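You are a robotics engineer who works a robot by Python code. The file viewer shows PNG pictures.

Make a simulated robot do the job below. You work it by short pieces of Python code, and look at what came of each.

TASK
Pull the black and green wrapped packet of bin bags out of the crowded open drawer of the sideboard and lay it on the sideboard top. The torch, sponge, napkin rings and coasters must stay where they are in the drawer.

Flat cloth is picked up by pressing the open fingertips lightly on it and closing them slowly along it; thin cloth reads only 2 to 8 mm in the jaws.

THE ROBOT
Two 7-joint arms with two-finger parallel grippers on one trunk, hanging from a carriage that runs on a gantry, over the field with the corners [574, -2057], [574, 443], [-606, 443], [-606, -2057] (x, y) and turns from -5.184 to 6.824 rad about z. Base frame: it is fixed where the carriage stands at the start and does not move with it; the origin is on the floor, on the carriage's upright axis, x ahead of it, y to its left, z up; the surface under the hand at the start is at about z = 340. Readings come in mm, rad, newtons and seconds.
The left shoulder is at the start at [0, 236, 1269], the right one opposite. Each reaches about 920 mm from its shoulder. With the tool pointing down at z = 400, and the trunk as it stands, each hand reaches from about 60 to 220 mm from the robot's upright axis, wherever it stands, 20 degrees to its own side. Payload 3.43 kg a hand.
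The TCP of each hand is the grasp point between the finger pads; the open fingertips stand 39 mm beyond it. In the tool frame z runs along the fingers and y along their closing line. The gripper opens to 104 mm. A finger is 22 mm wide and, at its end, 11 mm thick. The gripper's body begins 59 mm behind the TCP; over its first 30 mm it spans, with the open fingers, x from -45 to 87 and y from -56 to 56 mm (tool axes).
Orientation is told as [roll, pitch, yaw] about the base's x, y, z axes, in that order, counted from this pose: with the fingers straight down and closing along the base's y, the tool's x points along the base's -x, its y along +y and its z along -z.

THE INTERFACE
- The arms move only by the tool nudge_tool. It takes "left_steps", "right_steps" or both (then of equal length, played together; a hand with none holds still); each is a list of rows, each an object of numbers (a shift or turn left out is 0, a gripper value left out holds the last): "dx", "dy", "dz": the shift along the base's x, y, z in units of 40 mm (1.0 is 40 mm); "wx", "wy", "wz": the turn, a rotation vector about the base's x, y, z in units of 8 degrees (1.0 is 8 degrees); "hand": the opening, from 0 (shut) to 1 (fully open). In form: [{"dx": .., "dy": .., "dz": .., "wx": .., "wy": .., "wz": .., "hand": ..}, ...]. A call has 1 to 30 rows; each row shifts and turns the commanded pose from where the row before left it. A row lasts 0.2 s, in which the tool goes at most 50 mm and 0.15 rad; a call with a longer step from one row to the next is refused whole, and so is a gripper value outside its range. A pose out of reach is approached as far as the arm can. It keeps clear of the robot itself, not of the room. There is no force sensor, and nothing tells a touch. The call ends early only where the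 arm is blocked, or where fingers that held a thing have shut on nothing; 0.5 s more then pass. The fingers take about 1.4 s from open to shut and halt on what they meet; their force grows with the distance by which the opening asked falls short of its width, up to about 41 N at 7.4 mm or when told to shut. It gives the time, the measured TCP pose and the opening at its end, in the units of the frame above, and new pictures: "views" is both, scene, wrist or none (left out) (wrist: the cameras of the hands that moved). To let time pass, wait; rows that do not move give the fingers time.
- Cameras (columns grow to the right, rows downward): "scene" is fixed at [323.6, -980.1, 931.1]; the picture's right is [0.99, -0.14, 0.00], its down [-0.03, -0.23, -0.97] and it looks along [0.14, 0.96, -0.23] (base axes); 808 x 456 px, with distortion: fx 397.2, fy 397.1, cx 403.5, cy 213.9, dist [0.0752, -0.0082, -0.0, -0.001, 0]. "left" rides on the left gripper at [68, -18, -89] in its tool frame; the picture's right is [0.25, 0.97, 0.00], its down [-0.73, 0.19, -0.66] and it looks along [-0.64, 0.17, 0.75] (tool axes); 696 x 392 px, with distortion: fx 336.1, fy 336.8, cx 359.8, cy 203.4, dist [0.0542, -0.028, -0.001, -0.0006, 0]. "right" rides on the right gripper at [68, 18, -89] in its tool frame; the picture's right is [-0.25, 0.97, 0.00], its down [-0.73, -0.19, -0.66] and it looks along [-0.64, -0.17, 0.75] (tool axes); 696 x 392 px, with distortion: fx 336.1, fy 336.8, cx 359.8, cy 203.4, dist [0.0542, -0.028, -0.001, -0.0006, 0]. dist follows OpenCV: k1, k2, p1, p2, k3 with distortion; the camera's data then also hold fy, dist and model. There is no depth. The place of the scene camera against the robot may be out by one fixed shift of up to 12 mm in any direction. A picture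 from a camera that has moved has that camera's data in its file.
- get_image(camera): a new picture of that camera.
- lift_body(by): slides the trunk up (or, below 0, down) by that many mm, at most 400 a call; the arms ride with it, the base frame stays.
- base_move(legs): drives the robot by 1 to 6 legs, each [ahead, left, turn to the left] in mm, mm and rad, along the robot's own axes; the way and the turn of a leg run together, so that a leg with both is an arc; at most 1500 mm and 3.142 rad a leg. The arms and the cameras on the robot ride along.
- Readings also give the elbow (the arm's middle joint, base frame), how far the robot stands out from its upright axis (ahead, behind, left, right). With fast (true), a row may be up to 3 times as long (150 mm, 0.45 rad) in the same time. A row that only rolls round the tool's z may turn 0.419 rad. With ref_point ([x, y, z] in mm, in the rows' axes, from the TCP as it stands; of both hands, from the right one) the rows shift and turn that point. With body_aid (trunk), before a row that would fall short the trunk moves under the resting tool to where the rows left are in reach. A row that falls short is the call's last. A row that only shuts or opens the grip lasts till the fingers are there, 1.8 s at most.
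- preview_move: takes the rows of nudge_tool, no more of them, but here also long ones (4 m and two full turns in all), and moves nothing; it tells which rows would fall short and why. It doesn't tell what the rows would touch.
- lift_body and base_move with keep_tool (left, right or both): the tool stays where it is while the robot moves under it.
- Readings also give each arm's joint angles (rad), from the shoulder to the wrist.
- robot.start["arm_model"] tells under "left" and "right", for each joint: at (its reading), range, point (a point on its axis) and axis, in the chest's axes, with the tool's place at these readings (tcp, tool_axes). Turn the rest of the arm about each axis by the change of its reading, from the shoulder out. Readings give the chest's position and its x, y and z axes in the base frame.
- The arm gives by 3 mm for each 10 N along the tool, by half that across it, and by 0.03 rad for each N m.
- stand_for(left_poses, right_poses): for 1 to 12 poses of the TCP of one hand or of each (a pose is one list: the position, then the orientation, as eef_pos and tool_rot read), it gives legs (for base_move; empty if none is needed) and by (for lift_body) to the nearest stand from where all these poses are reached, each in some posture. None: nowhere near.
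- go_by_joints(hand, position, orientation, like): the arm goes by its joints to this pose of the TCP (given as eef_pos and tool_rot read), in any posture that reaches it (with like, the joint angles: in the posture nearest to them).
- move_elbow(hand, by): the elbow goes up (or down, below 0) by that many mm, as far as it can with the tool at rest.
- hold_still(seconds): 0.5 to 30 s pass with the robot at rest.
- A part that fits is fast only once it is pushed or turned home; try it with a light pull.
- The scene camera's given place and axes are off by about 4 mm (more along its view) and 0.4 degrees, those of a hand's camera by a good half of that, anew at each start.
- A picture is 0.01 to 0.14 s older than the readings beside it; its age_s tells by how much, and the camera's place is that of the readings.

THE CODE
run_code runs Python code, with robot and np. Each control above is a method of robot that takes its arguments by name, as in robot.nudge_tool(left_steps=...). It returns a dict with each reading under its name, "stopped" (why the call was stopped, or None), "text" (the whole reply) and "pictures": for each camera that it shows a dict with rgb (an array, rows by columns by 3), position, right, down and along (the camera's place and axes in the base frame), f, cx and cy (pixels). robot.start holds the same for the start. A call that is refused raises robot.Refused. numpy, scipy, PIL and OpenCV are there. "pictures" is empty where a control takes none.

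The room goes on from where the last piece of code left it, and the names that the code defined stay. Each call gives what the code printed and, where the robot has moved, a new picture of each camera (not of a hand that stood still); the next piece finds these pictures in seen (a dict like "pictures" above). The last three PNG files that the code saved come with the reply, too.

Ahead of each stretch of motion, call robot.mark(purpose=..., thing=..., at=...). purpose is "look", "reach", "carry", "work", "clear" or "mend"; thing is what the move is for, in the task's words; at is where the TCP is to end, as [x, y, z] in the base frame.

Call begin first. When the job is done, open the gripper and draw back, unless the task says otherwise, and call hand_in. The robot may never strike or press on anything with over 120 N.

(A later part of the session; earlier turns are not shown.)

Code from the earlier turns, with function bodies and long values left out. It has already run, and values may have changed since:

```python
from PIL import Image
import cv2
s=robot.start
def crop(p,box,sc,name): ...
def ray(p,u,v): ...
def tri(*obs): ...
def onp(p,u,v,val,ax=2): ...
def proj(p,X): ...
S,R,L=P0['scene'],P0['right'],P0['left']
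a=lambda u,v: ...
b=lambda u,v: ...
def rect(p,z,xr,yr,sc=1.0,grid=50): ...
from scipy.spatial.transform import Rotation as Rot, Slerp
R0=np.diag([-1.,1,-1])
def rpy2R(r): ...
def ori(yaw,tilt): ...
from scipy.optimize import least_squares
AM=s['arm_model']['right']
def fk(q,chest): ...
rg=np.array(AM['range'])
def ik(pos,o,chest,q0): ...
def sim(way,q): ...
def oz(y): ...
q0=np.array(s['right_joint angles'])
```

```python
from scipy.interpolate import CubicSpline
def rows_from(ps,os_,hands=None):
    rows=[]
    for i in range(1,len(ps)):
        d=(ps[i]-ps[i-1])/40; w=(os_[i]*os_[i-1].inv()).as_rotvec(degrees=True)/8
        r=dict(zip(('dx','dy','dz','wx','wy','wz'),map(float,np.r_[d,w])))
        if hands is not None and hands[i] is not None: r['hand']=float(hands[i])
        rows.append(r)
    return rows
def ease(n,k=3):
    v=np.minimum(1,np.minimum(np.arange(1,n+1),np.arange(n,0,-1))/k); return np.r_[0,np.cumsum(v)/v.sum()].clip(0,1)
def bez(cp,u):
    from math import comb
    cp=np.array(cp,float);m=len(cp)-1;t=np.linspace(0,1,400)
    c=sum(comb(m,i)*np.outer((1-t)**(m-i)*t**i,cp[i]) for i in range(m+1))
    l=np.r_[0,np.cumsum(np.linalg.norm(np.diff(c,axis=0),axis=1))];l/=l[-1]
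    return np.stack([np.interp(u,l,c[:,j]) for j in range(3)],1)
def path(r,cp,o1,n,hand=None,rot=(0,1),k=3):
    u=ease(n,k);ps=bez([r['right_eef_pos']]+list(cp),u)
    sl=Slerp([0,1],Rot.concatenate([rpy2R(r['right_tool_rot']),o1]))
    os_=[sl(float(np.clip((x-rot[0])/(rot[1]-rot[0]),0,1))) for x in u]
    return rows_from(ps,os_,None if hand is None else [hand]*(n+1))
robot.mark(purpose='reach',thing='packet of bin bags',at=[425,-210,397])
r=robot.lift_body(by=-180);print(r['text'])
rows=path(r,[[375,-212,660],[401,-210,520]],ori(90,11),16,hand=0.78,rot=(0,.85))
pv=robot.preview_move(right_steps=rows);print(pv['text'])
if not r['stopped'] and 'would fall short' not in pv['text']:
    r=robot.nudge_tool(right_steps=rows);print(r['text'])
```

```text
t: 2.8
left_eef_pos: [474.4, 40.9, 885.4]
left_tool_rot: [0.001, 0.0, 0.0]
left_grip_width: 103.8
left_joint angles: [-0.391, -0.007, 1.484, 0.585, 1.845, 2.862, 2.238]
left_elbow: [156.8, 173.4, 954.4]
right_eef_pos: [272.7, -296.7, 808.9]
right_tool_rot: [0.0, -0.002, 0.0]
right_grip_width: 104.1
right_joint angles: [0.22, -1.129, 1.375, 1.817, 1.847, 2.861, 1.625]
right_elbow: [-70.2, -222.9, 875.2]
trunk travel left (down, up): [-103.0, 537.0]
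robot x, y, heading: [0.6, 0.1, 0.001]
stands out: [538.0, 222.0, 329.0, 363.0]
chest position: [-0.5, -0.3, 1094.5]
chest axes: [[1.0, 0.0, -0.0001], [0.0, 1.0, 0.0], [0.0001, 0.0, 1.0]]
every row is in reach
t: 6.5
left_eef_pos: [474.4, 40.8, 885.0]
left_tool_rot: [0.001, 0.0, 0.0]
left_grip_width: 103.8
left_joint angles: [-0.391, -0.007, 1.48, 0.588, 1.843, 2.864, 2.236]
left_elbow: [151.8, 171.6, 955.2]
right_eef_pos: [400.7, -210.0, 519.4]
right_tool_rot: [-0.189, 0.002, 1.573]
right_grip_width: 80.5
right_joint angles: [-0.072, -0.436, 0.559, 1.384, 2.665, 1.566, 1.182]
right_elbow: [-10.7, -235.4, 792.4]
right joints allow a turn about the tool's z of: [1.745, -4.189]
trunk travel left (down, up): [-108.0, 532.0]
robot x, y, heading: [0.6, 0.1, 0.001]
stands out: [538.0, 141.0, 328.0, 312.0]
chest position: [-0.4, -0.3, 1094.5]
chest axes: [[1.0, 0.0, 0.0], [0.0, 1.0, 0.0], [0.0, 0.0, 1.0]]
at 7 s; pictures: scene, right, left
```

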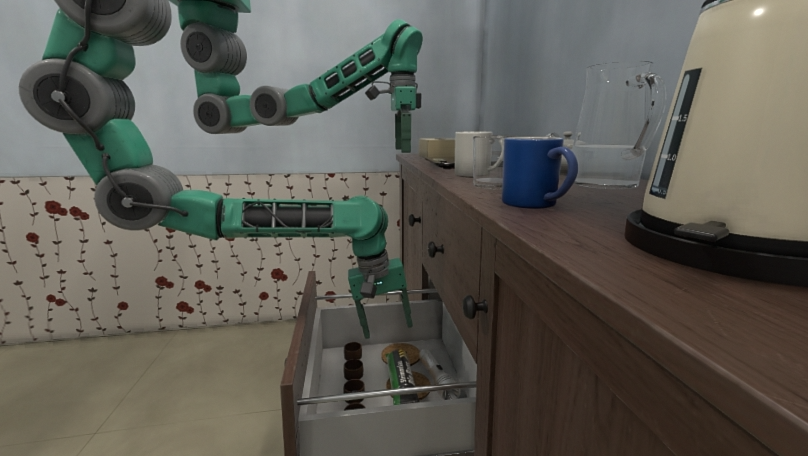

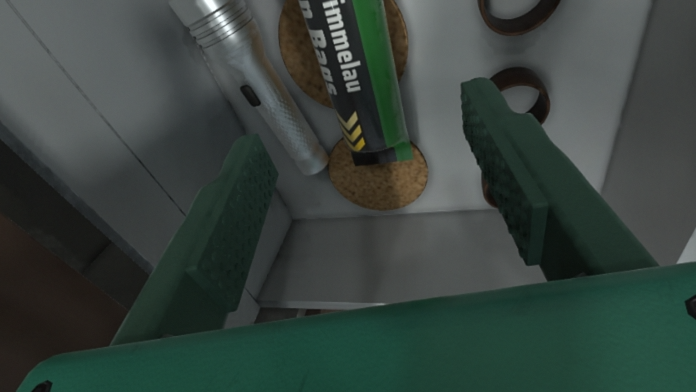

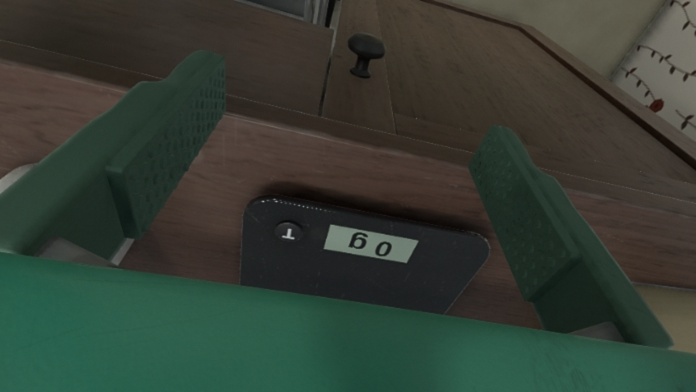

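```python
P1=dict(seen);R1,L1,S1=P1['right'],P1['left'],P1['scene']
crop(R1,(160,0,480,230),4,'a.png')
Image.fromarray(np.vstack([rect(p,378,(360,540),(-330,-30),4,20) for p in (R,R1)])).save('b.png')
Image.fromarray(np.vstack([rect(p,805,(470,650),(-120,320),3,20) for p in (L,L1)])).save('c.png')
print('switch',tri((R1,250.5,95.5),b(738,432)))
print('green corner',tri((R1,411.5,158.5),b(915,70)))
print('black corner',tri((R1,354,166),b(922,215)))
print('T',tri((L1,289,233),(L,316,107)))
print('lcd',tri((L1,329,224),(L,341.5,102)),tri((L1,418.5,240),(L,397,115)),tri((L1,406,263),(L,391,134.5)))
```

```text
switch (array([ 520.9, -194.5,  377. ]), [0.2, 0.2])
green corner (array([ 407.9, -116.1,  368. ]), [1.8, 1.8])
black corner (array([ 458.1, -116.4,  371.5]), [1.7, 1.7])
T (array([569.1,  17.8, 824.4]), [0.3, 0.3])
lcd (array([559.1,  42.1, 819.9]), [0.1, 0.1]) (array([557.5, 102.8, 821.1]), [0.2, 0.2]) (array([581. , 103. , 822.2]), [0.5, 0.5])
at 7 s; pictures: a.png, b.png, c.png
```

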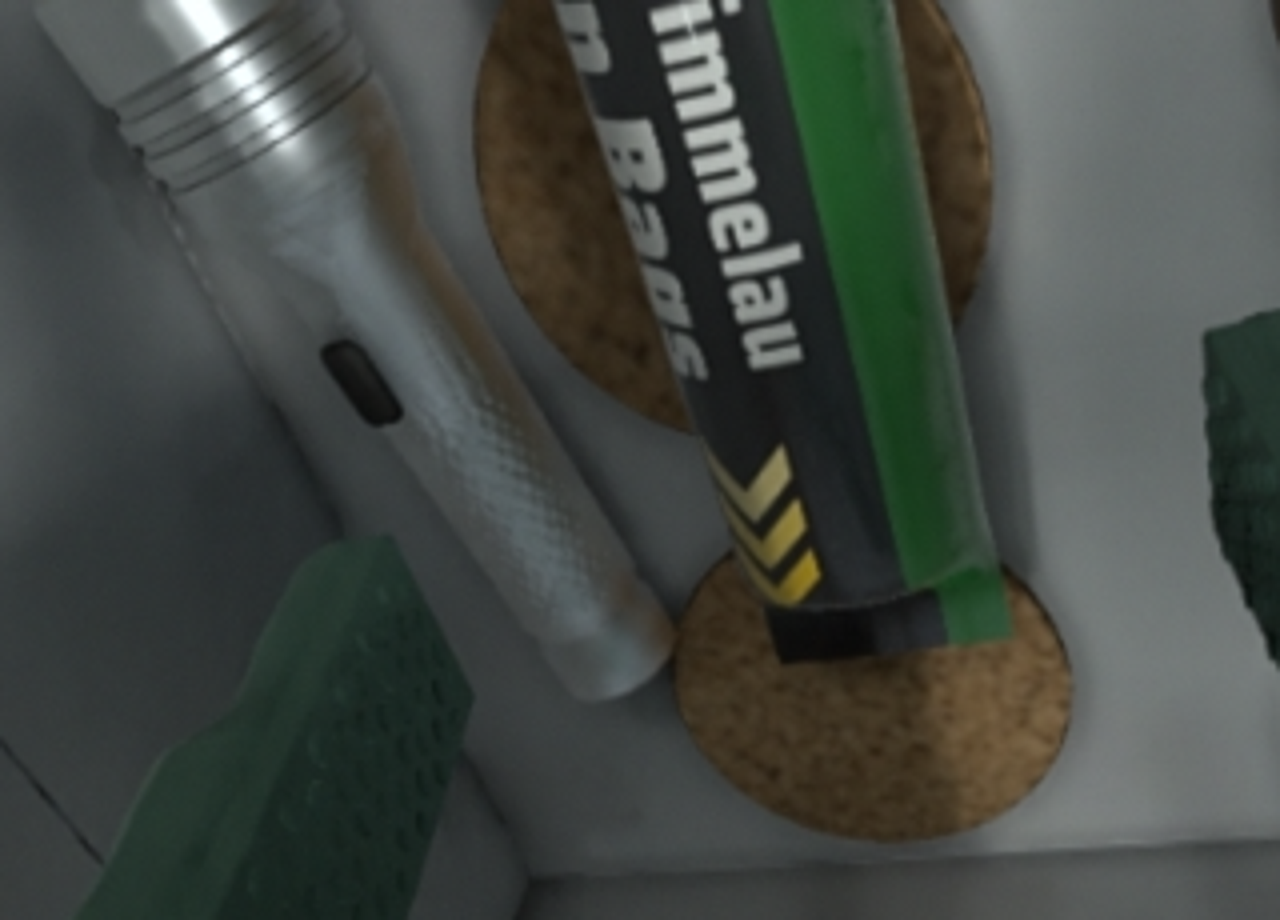

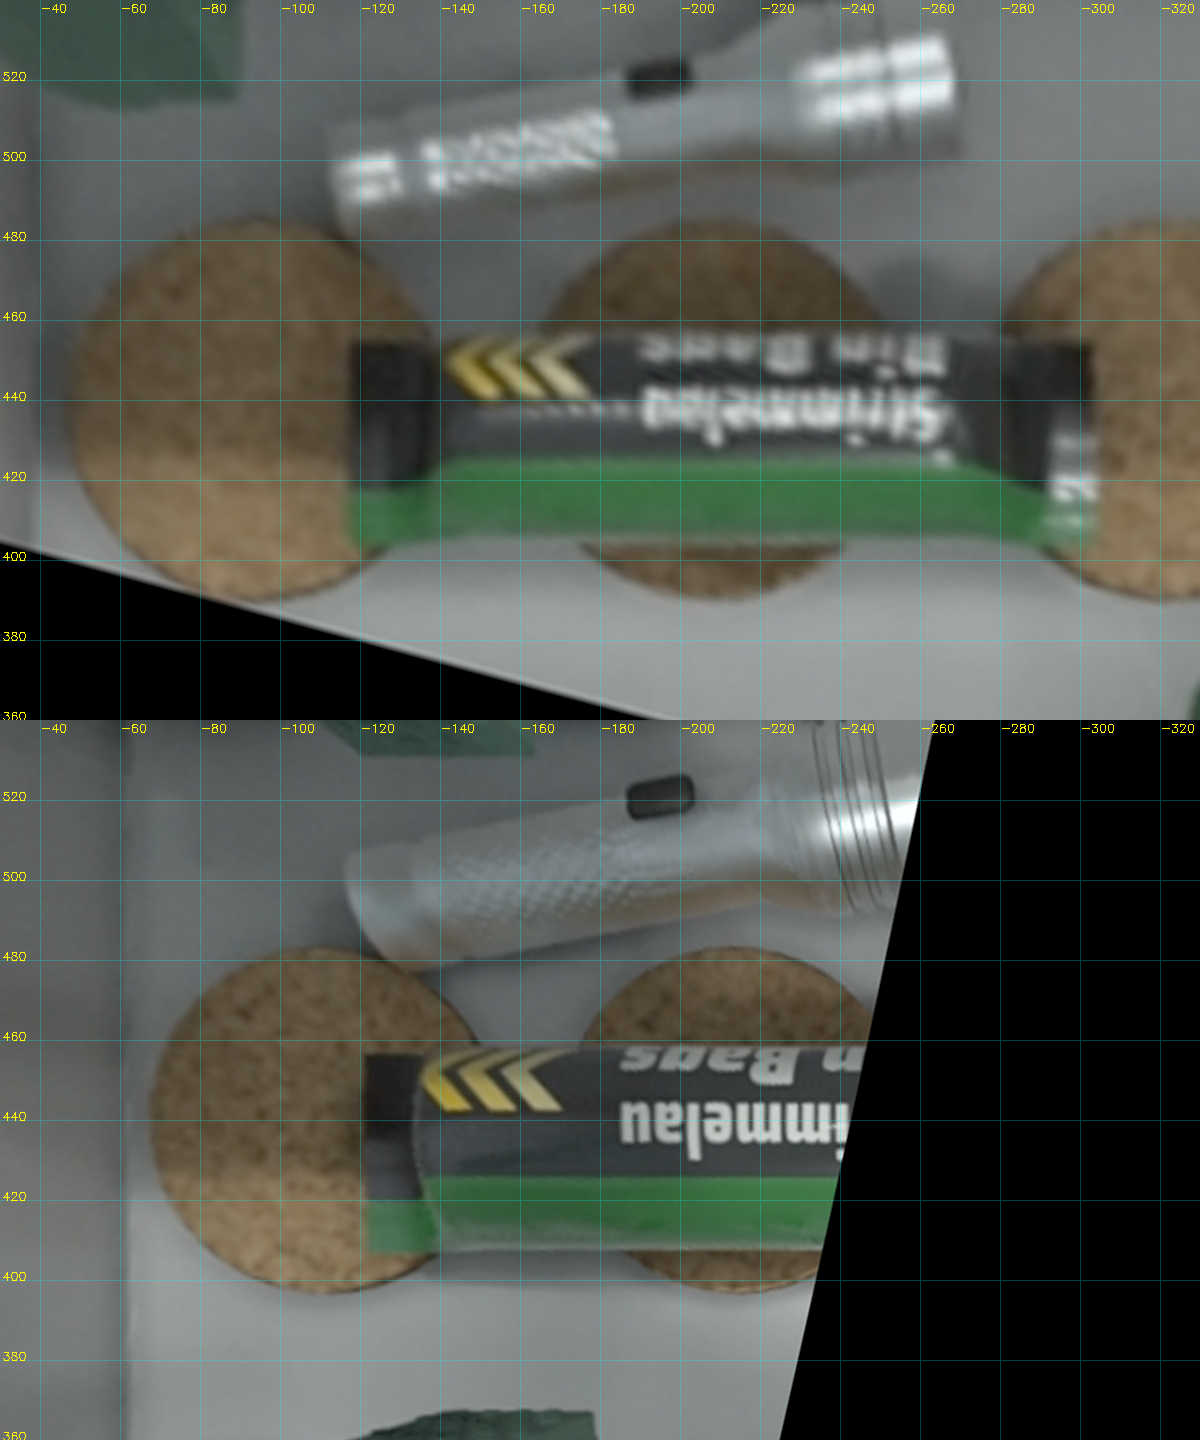

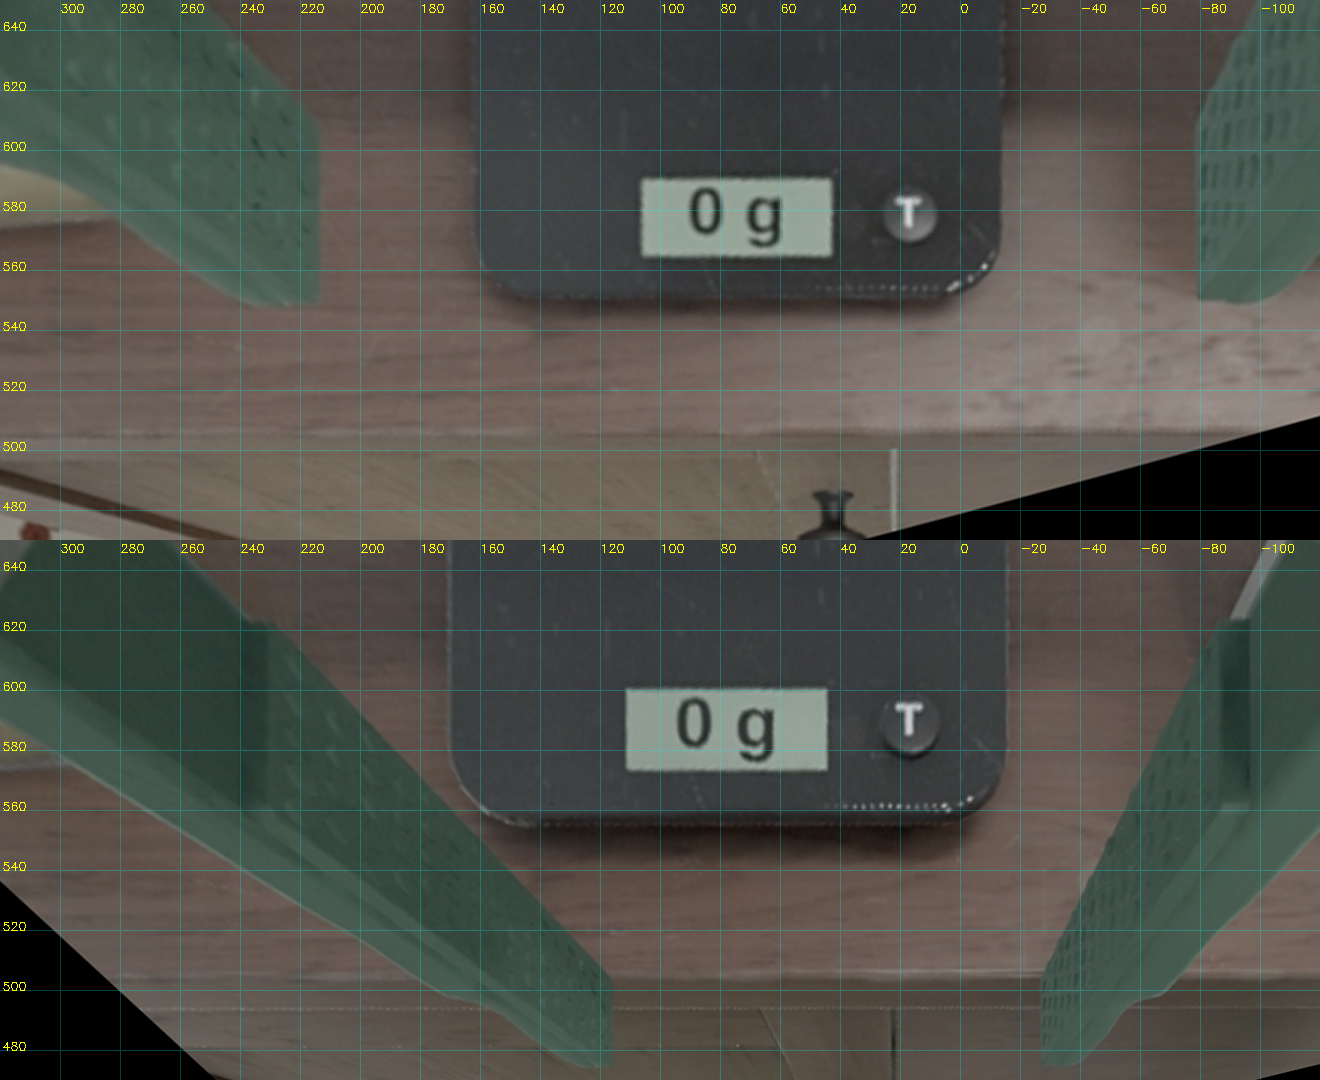

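```python
robot.mark(purpose='reach',thing='packet of bin bags',at=[428,-209,397])
rows=path(r,[[428,-209,397]],ori(90,11),8,hand=0.72)
rows+= [dict(),dict(hand=0.42)]
pv=robot.preview_move(right_steps=rows);print(pv['text'])
if 'would fall short' not in pv['text']:
    r=robot.nudge_tool(right_steps=rows,views='both');print(r['text'])
    crop(r['pictures']['scene'],(270,220,500,456),4,'a.png')
```

```text
every row is in reach
t: 10.1
left_eef_pos: [474.5, 40.8, 885.0]
left_tool_rot: [0.001, 0.0, 0.0]
left_grip_width: 103.8
left_joint angles: [-0.391, -0.007, 1.48, 0.588, 1.843, 2.864, 2.236]
left_elbow: [151.8, 171.6, 955.2]
right_eef_pos: [428.6, -208.8, 396.0]
right_tool_rot: [-0.189, 0.0, 1.571]
right_grip_width: 50.1
right_joint angles: [-0.072, -0.099, 0.309, 0.976, 2.806, 1.168, 1.33]
right_elbow: [55.1, -234.5, 783.4]
right joints allow a turn about the tool's z of: [1.571, -4.363]
trunk travel left (down, up): [-108.0, 532.0]
robot x, y, heading: [0.6, 0.1, 0.001]
stands out: [538.0, 94.0, 328.0, 312.0]
chest position: [-0.4, -0.4, 1094.5]
chest axes: [[1.0, 0.0, 0.0], [0.0, 1.0, 0.0], [0.0, 0.0, 1.0]]
at 10 s; pictures: scene, right, a.png
```

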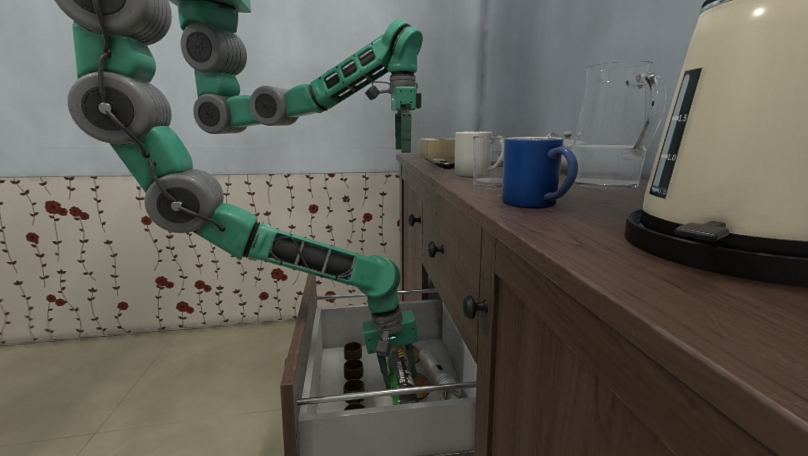

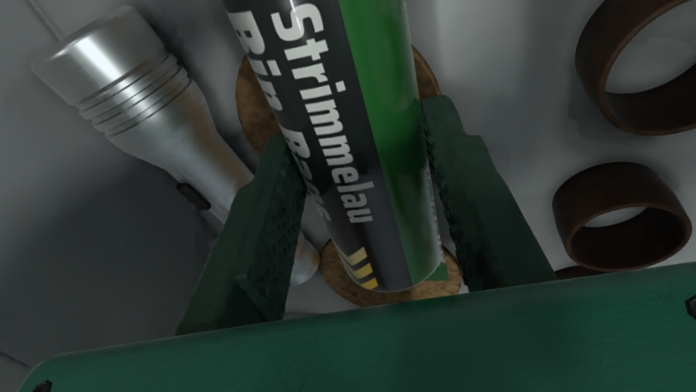

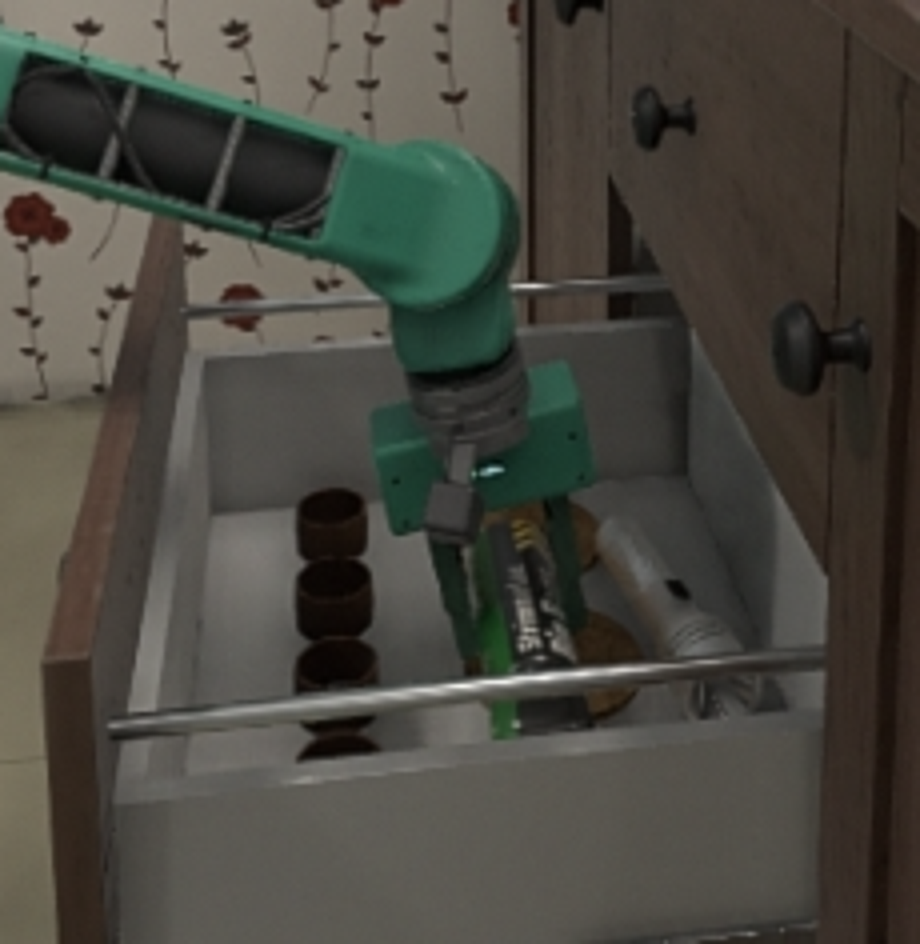

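```python
G=r;P2=dict(seen)
robot.mark(purpose='carry',thing='packet of bin bags',at=[660,208,857])
rows=path(r,[[418,-209,470],[385,-209,560],[390,-209,790]],ori(90,11),16,k=4)
pv=robot.preview_move(right_steps=rows);print(pv['text'])
if 'would fall short' not in pv['text']:
    r=robot.nudge_tool(right_steps=rows,views='both');print(r['text'])
    crop(r['pictures']['scene'],(270,160,500,456),4,'a.png')
```

```text
every row is in reach
t: 13.8
left_eef_pos: [474.4, 40.9, 885.0]
left_tool_rot: [0.001, 0.0, 0.0]
left_grip_width: 103.8
left_joint angles: [-0.391, -0.007, 1.48, 0.588, 1.843, 2.864, 2.236]
left_elbow: [151.8, 171.6, 955.2]
right_eef_pos: [389.8, -210.6, 790.0]
right_tool_rot: [-0.194, 0.0, 1.572]
right_grip_width: 50.1
right_joint angles: [-0.075, -0.663, 1.133, 1.637, 2.164, 2.47, 0.675]
right_elbow: [10.3, -234.9, 841.2]
right joints allow a turn about the tool's z of: [2.618, -3.84]
trunk travel left (down, up): [-108.0, 532.0]
robot x, y, heading: [0.6, 0.1, 0.001]
stands out: [538.0, 176.0, 329.0, 312.0]
chest position: [-0.4, -0.2, 1094.5]
chest axes: [[1.0, 0.0, 0.0], [0.0, 1.0, 0.0001], [0.0, -0.0001, 1.0]]
at 14 s; pictures: scene, right, a.png
```

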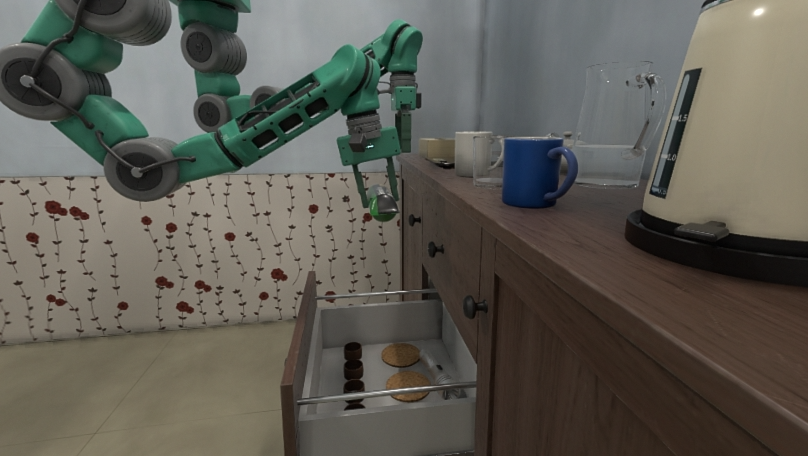

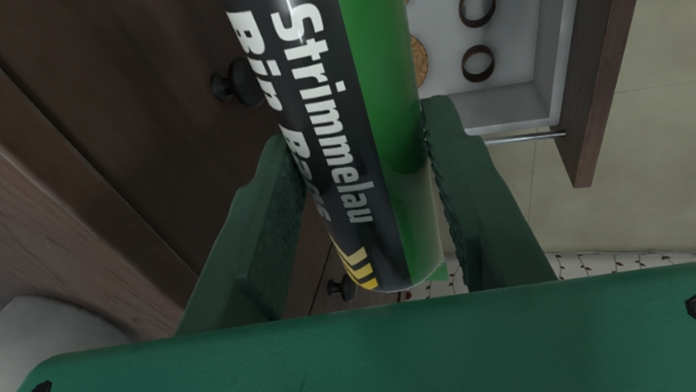

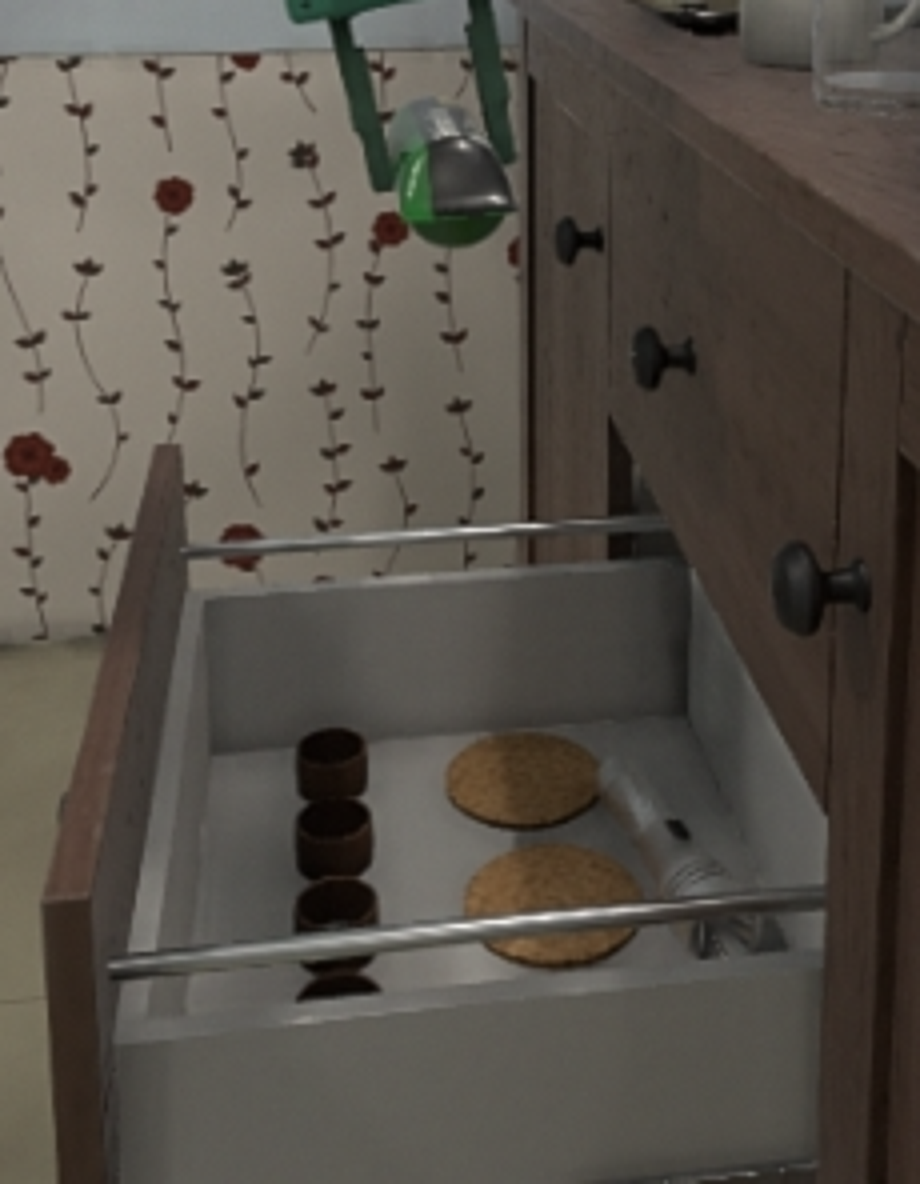

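```python
P3=dict(seen);G3=r
r=robot.lift_body(by=170);print(r['stopped'],r['right_eef_pos'],r['right_grip_width'])
if not r['stopped'] and r['right_grip_width']>47:
    r=robot.base_move(legs=[[100,350,0]]);print(r['text'])
Image.fromarray(np.vstack([rect(p,346,(380,520),(-280,-20),4,20) for p in (R,R1,P2['right'])])).save('b.png')
```

```text
None [390.1, -209.7, 959.1] 50.1
t: 19.1
left_eef_pos: [572.5, 389.0, 1055.2]
left_tool_rot: [0.0, -0.002, 0.004]
left_grip_width: 103.8
left_joint angles: [-0.393, -0.005, 1.506, 0.557, 1.859, 2.847, 2.251]
left_elbow: [250.7, 522.6, 1124.9]
right_eef_pos: [489.7, 140.2, 959.3]
right_tool_rot: [-0.194, 0.0, 1.573]
right_grip_width: 50.1
right_joint angles: [-0.073, -0.696, 1.183, 1.613, 2.175, 2.457, 0.686]
right_elbow: [104.2, 111.5, 1012.3]
trunk travel left (down, up): [-275.0, 365.0]
robot x, y, heading: [98.4, 350.4, 0.004]
stands out: [538.0, 181.0, 329.0, 311.0]
chest position: [98.2, 349.0, 1262.5]
chest axes: [[1.0, 0.0033, -0.0001], [-0.0033, 1.0, 0.0004], [0.0001, -0.0004, 1.0]]
at 19 s; pictures: scene, right, left, b.png
```

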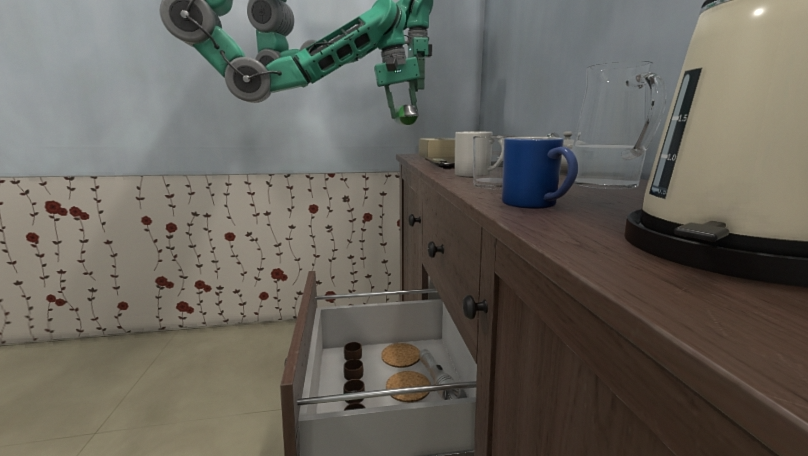

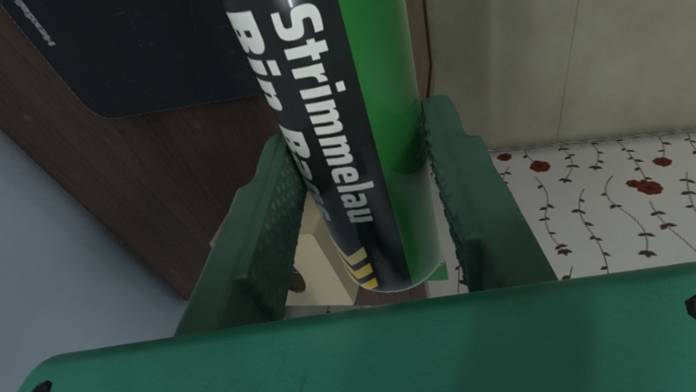

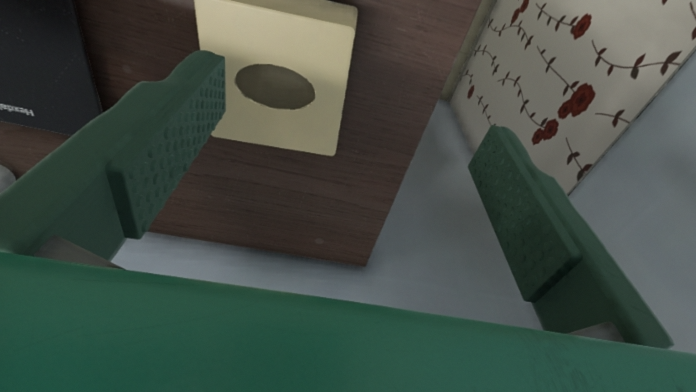

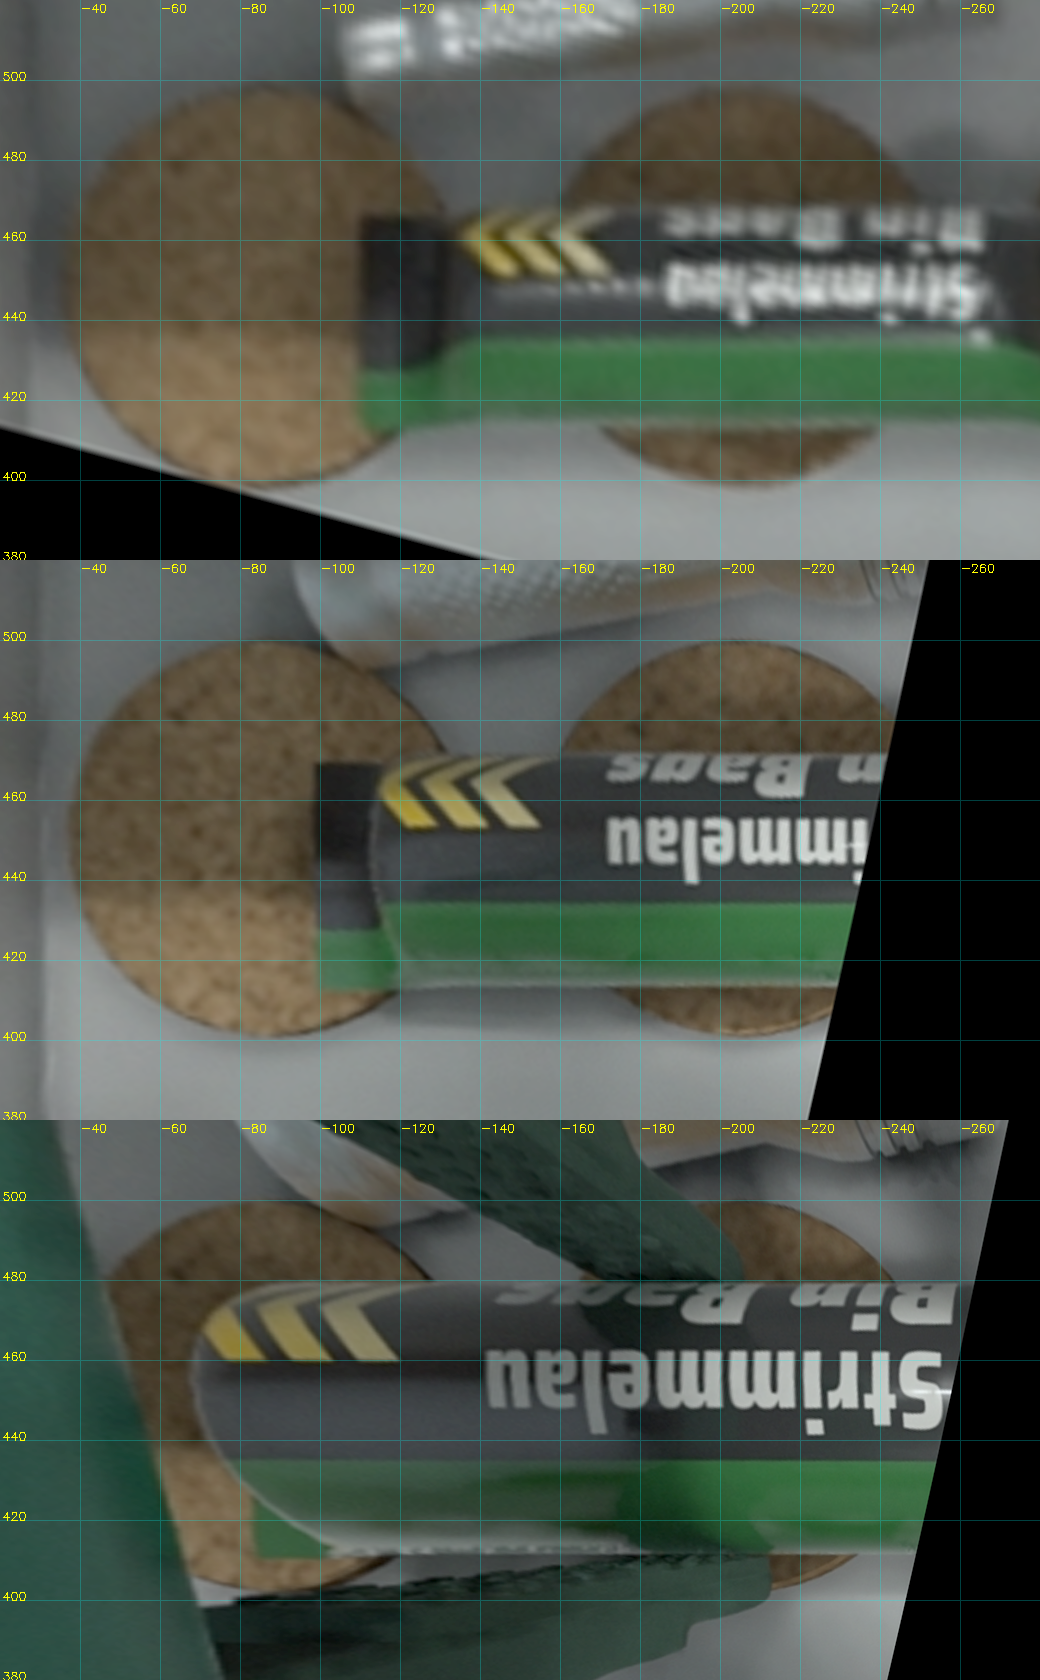

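```python
P4=dict(seen);L4,R4=P4['left'],P4['right']
Image.fromarray(np.hstack([rect(p,805,(500,940),(100,500),1.6) for p in (L,L4,R4)])).save('a.png')
print('back corner',tri((L4,366,266),(L,524,322)))
print('spot',tri((L4,318,241),(L,497,305)))
print('box top corner',tri((L4,356,27),(L,634,202.5)), tri((L4,211,136),(L,493,255)))
print([onp(L4,u,v,873) for u,v in[(356,27),(335,155),(211,136),(195,0)]])
print([onp(L4,u,v,821) for u,v in[(72,0),(101,108)]],[onp(R4,u,v,821) for u,v in[(115,118),(255,95)]])
crop(L4,(0,0,500,280),3,'b.png')
```

```text
back corner (array([922.3, 491.9, 800.3]), [0.6, 0.6])
spot (array([876.5, 405.8, 805.8]), [0.1, 0.1])
box top corner (array([573.5, 385.9, 861.9]), [1.2, 1.2]) (array([695.6, 278.4, 863.7]), [0.4, 0.4])
[array([569.7, 385.6, 873. ]), array([680.5, 393.4, 873. ]), array([689.8, 281.3, 873. ]), array([582.7, 274.2, 873. ])]
[array([624. , 158.6, 821. ]), array([721.1, 160. , 821. ])] [array([744.3, 154.4, 821. ]), array([603.5, 155. , 821. ])]
at 19 s; pictures: a.png, b.png
```

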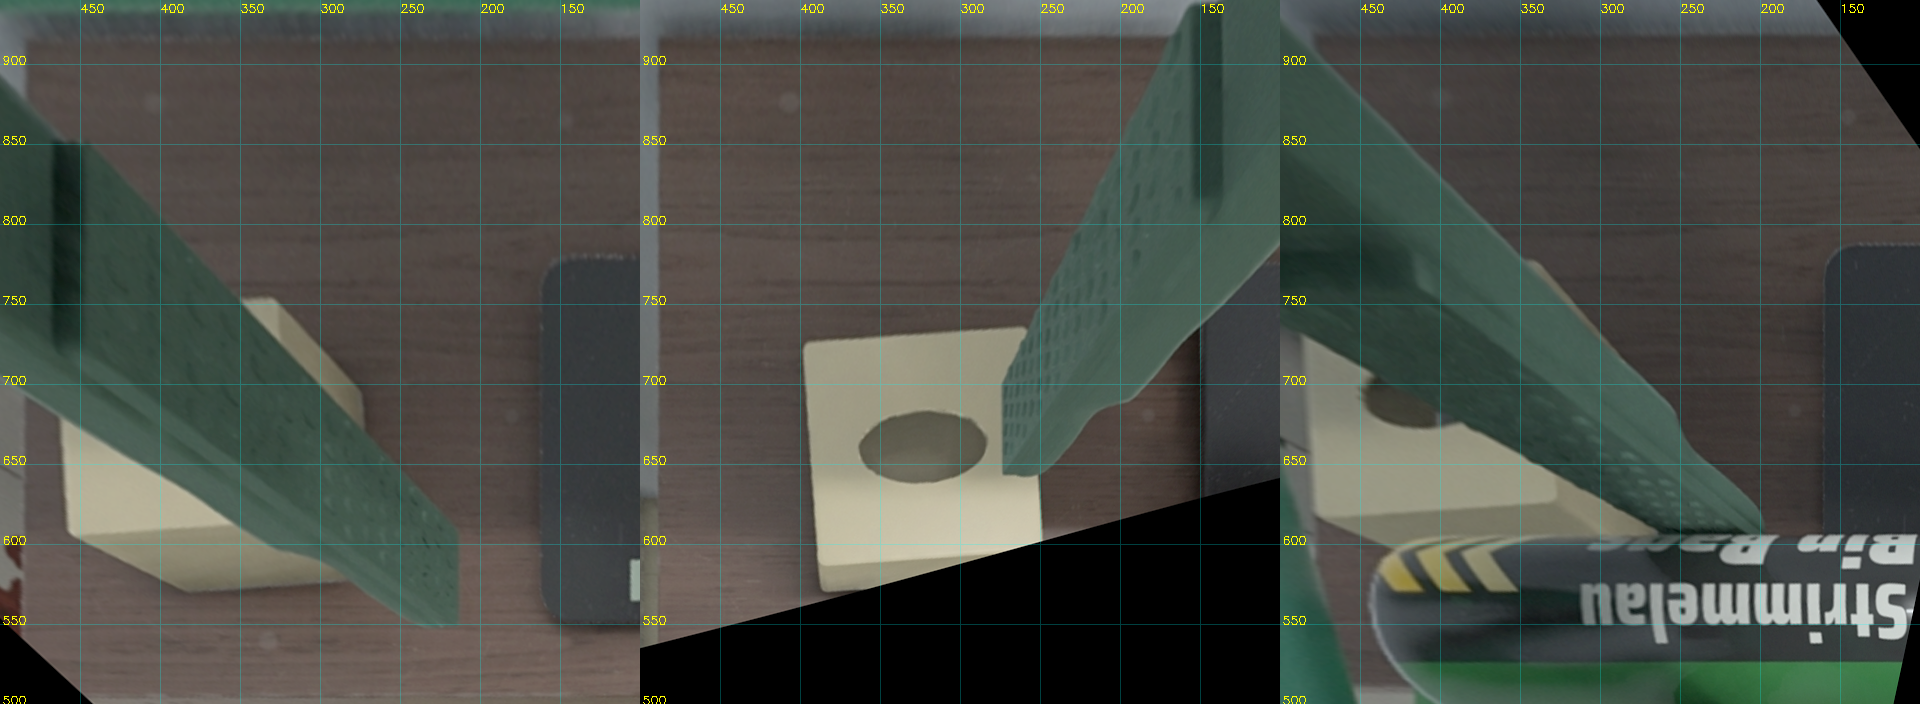

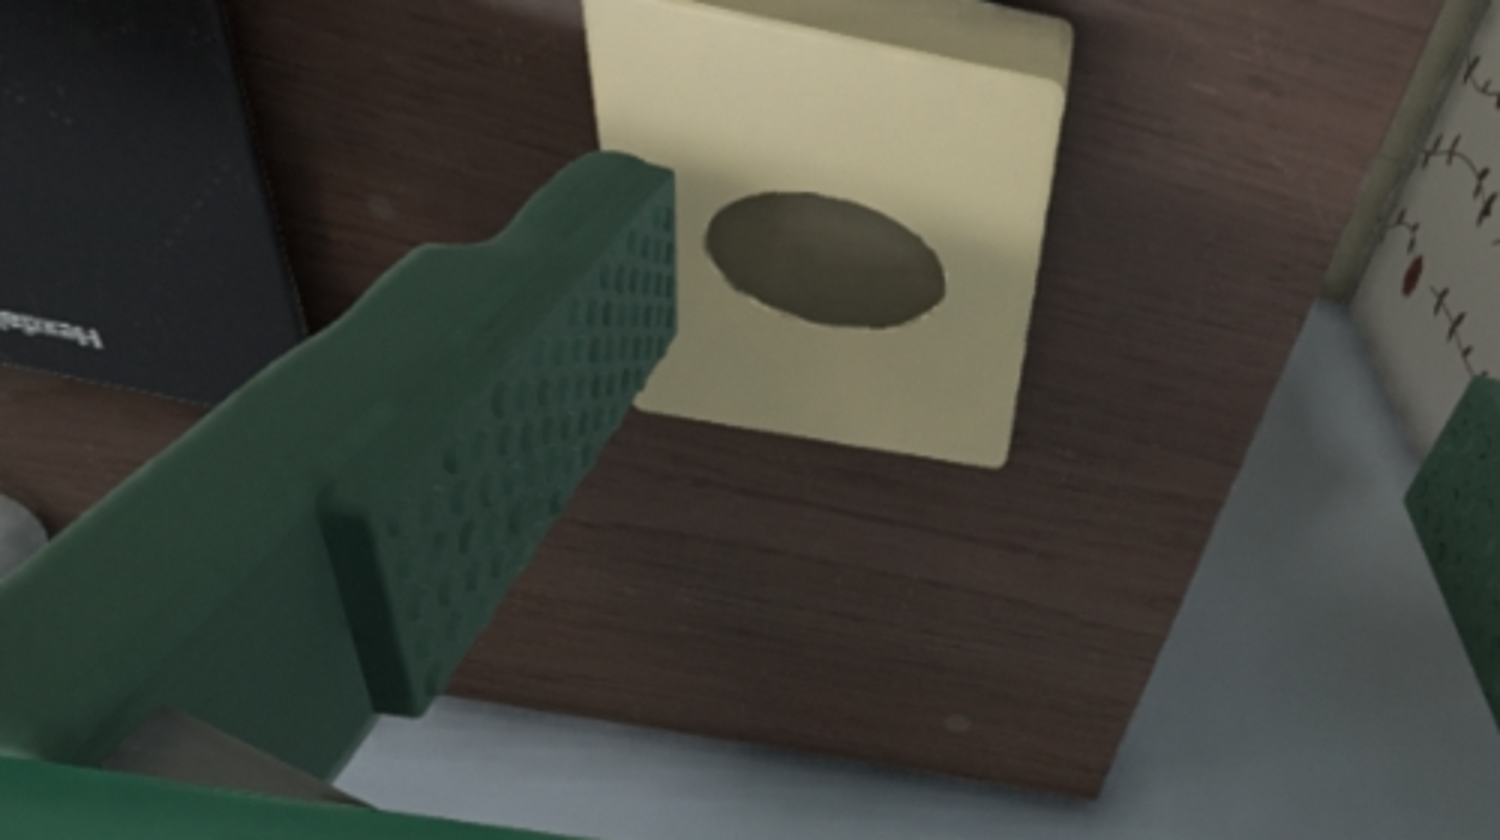

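```python
robot.mark(purpose='carry',thing='packet of bin bags',at=[665,209,856])
OP=oz(90)*ori(90,11)
n=20;u=ease(n,5)
ps=bez([r['right_eef_pos'],[620,190,958],[665,209,965],[665,209,920],[665,209,856]],u)
rows=path(r,[[620,190,958],[665,209,965],[665,209,920],[665,209,856]],OP,n,rot=(0,.72),k=5)
print(np.c_[ps.round(),np.clip(u/.72,0,1).round(2)], max(np.linalg.norm([x['wx'],x['wy'],x['wz']]) for x in rows)*np.radians(8))
pv=robot.preview_move(right_steps=rows);print(pv['text'])
if 'would fall short' not in pv['text']:
    r=robot.nudge_tool(right_steps=rows,views='both');print(r['text'])
    crop(r['pictures']['scene'],(390,60,520,190),7,'a.png')
    L5=robot.get_image(camera='left')['pictures']['left'];crop(L5,(0,0,400,280),3,'b.png')
```

```text
[[4.90e+02 1.40e+02 9.59e+02 0.00e+00]
 [4.93e+02 1.41e+02 9.59e+02 2.00e-02]
 [4.99e+02 1.44e+02 9.59e+02 5.00e-02]
 [5.08e+02 1.47e+02 9.59e+02 1.00e-01]
 [5.20e+02 1.52e+02 9.59e+02 1.70e-01]
 [5.36e+02 1.58e+02 9.59e+02 2.60e-01]
 [5.51e+02 1.64e+02 9.59e+02 3.50e-01]
 [5.66e+02 1.70e+02 9.59e+02 4.30e-01]
 [5.82e+02 1.76e+02 9.58e+02 5.20e-01]
 [5.97e+02 1.82e+02 9.57e+02 6.10e-01]
 [6.12e+02 1.88e+02 9.55e+02 6.90e-01]
 [6.27e+02 1.94e+02 9.52e+02 7.80e-01]
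 [6.41e+02 1.99e+02 9.46e+02 8.70e-01]
 [6.53e+02 2.04e+02 9.36e+02 9.50e-01]
 [6.60e+02 2.07e+02 9.21e+02 1.00e+00]
 [6.63e+02 2.08e+02 9.05e+02 1.00e+00]
 [6.65e+02 2.09e+02 8.89e+02 1.00e+00]
 [6.65e+02 2.09e+02 8.76e+02 1.00e+00]
 [6.65e+02 2.09e+02 8.66e+02 1.00e+00]
 [6.65e+02 2.09e+02 8.59e+02 1.00e+00]
 [6.65e+02 2.09e+02 8.56e+02 1.00e+00]] 0.1361626449354025
every row is in reach
t: 23.3
left_eef_pos: [573.9, 389.5, 1055.3]
left_tool_rot: [0.0, -0.002, 0.004]
left_grip_width: 103.8
left_joint angles: [-0.393, -0.007, 1.506, 0.559, 1.861, 2.847, 2.251]
left_elbow: [246.4, 523.7, 1125.3]
right_eef_pos: [667.9, 209.5, 864.9]
right_tool_rot: [-0.201, 0.002, 3.138]
right_grip_width: 45.6
right_joint angles: [-0.093, 0.201, 0.859, 0.658, 2.63, 2.091, -0.586]
right_elbow: [291.2, 131.8, 1057.4]
right joints allow a turn about the tool's z of: [3.665, -2.443]
trunk travel left (down, up): [-275.0, 365.0]
robot x, y, heading: [98.4, 350.8, 0.004]
stands out: [664.0, 94.0, 328.0, 313.0]
chest position: [98.7, 348.8, 1262.8]
chest axes: [[1.0, 0.0032, 0.0004], [-0.0032, 1.0, -0.0002], [-0.0004, 0.0002, 1.0]]
at 23 s; pictures: scene, right, a.png, b.png
```

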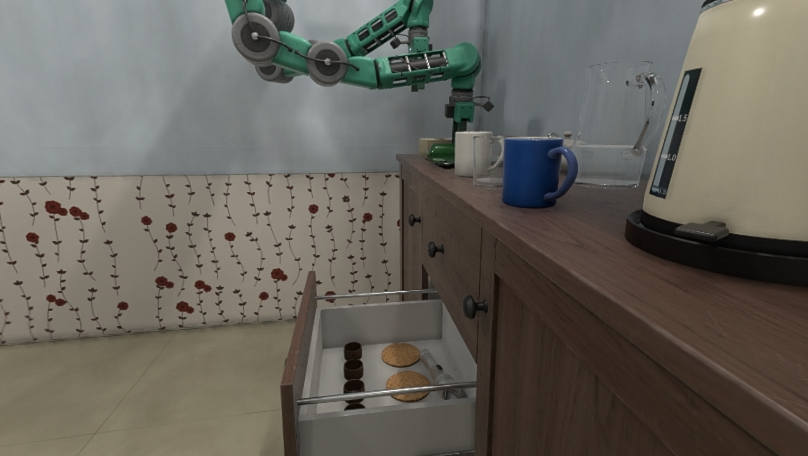

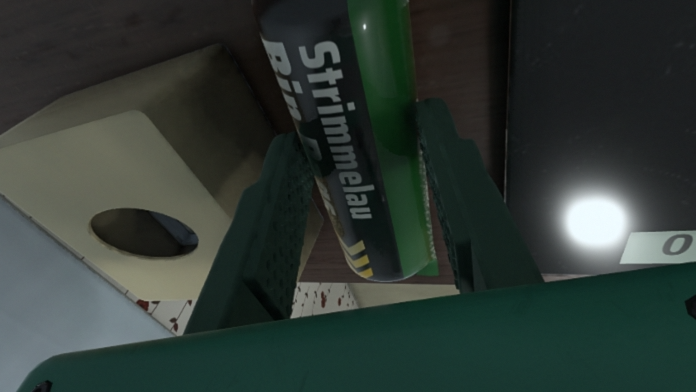

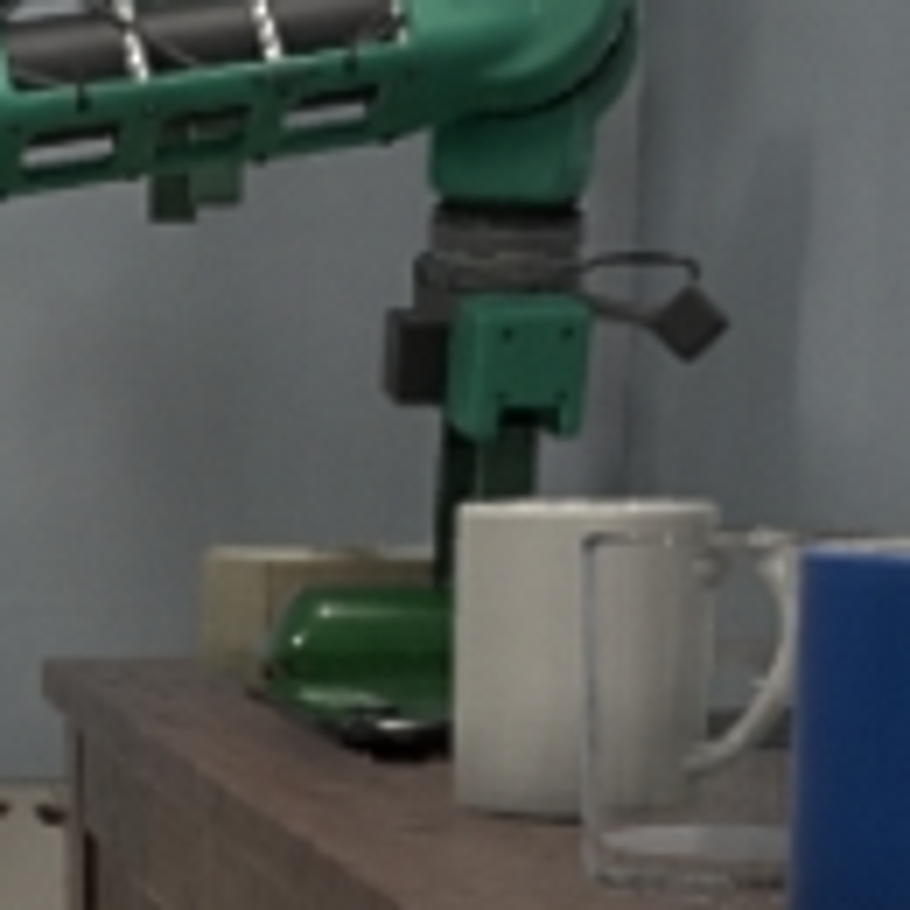

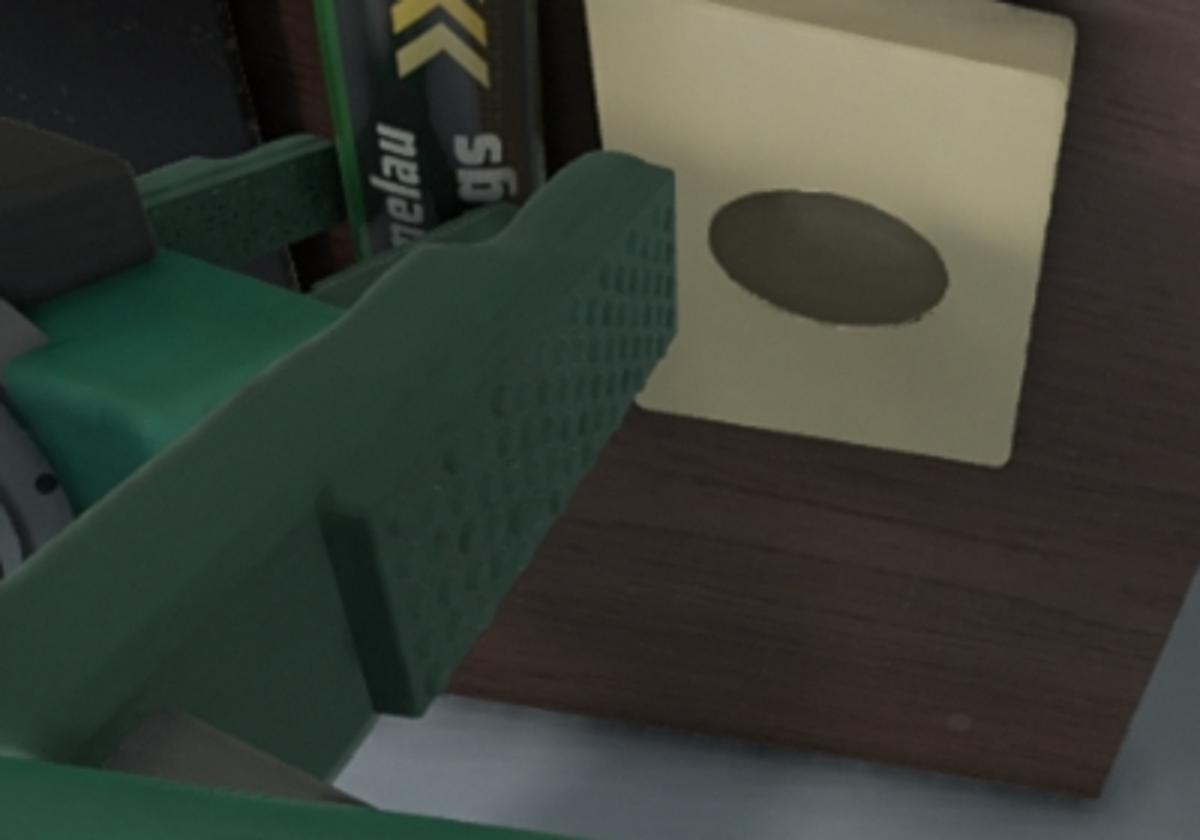

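```python
R5=robot.get_image(camera='right');print(R5.get('right_eef_pos'),R5.get('right_grip_width'));R5=R5['pictures']['right']
Image.fromarray(np.hstack([rect(p,854,(540,780),(140,290),4,20) for p in (L5,R5)])).save('a.png')
def br(p,box,sc):
    im=Image.fromarray((255*(p['rgb']/255.)**.6).astype(np.uint8)).crop(box);return np.array(im.resize((im.width*sc,im.height*sc),Image.BICUBIC))
Image.fromarray(np.hstack([br(p,(220,0,500,310),3) for p in (R4,R5)])).save('b.png')
```

```text
None None
at 23 s; pictures: a.png, b.png
```

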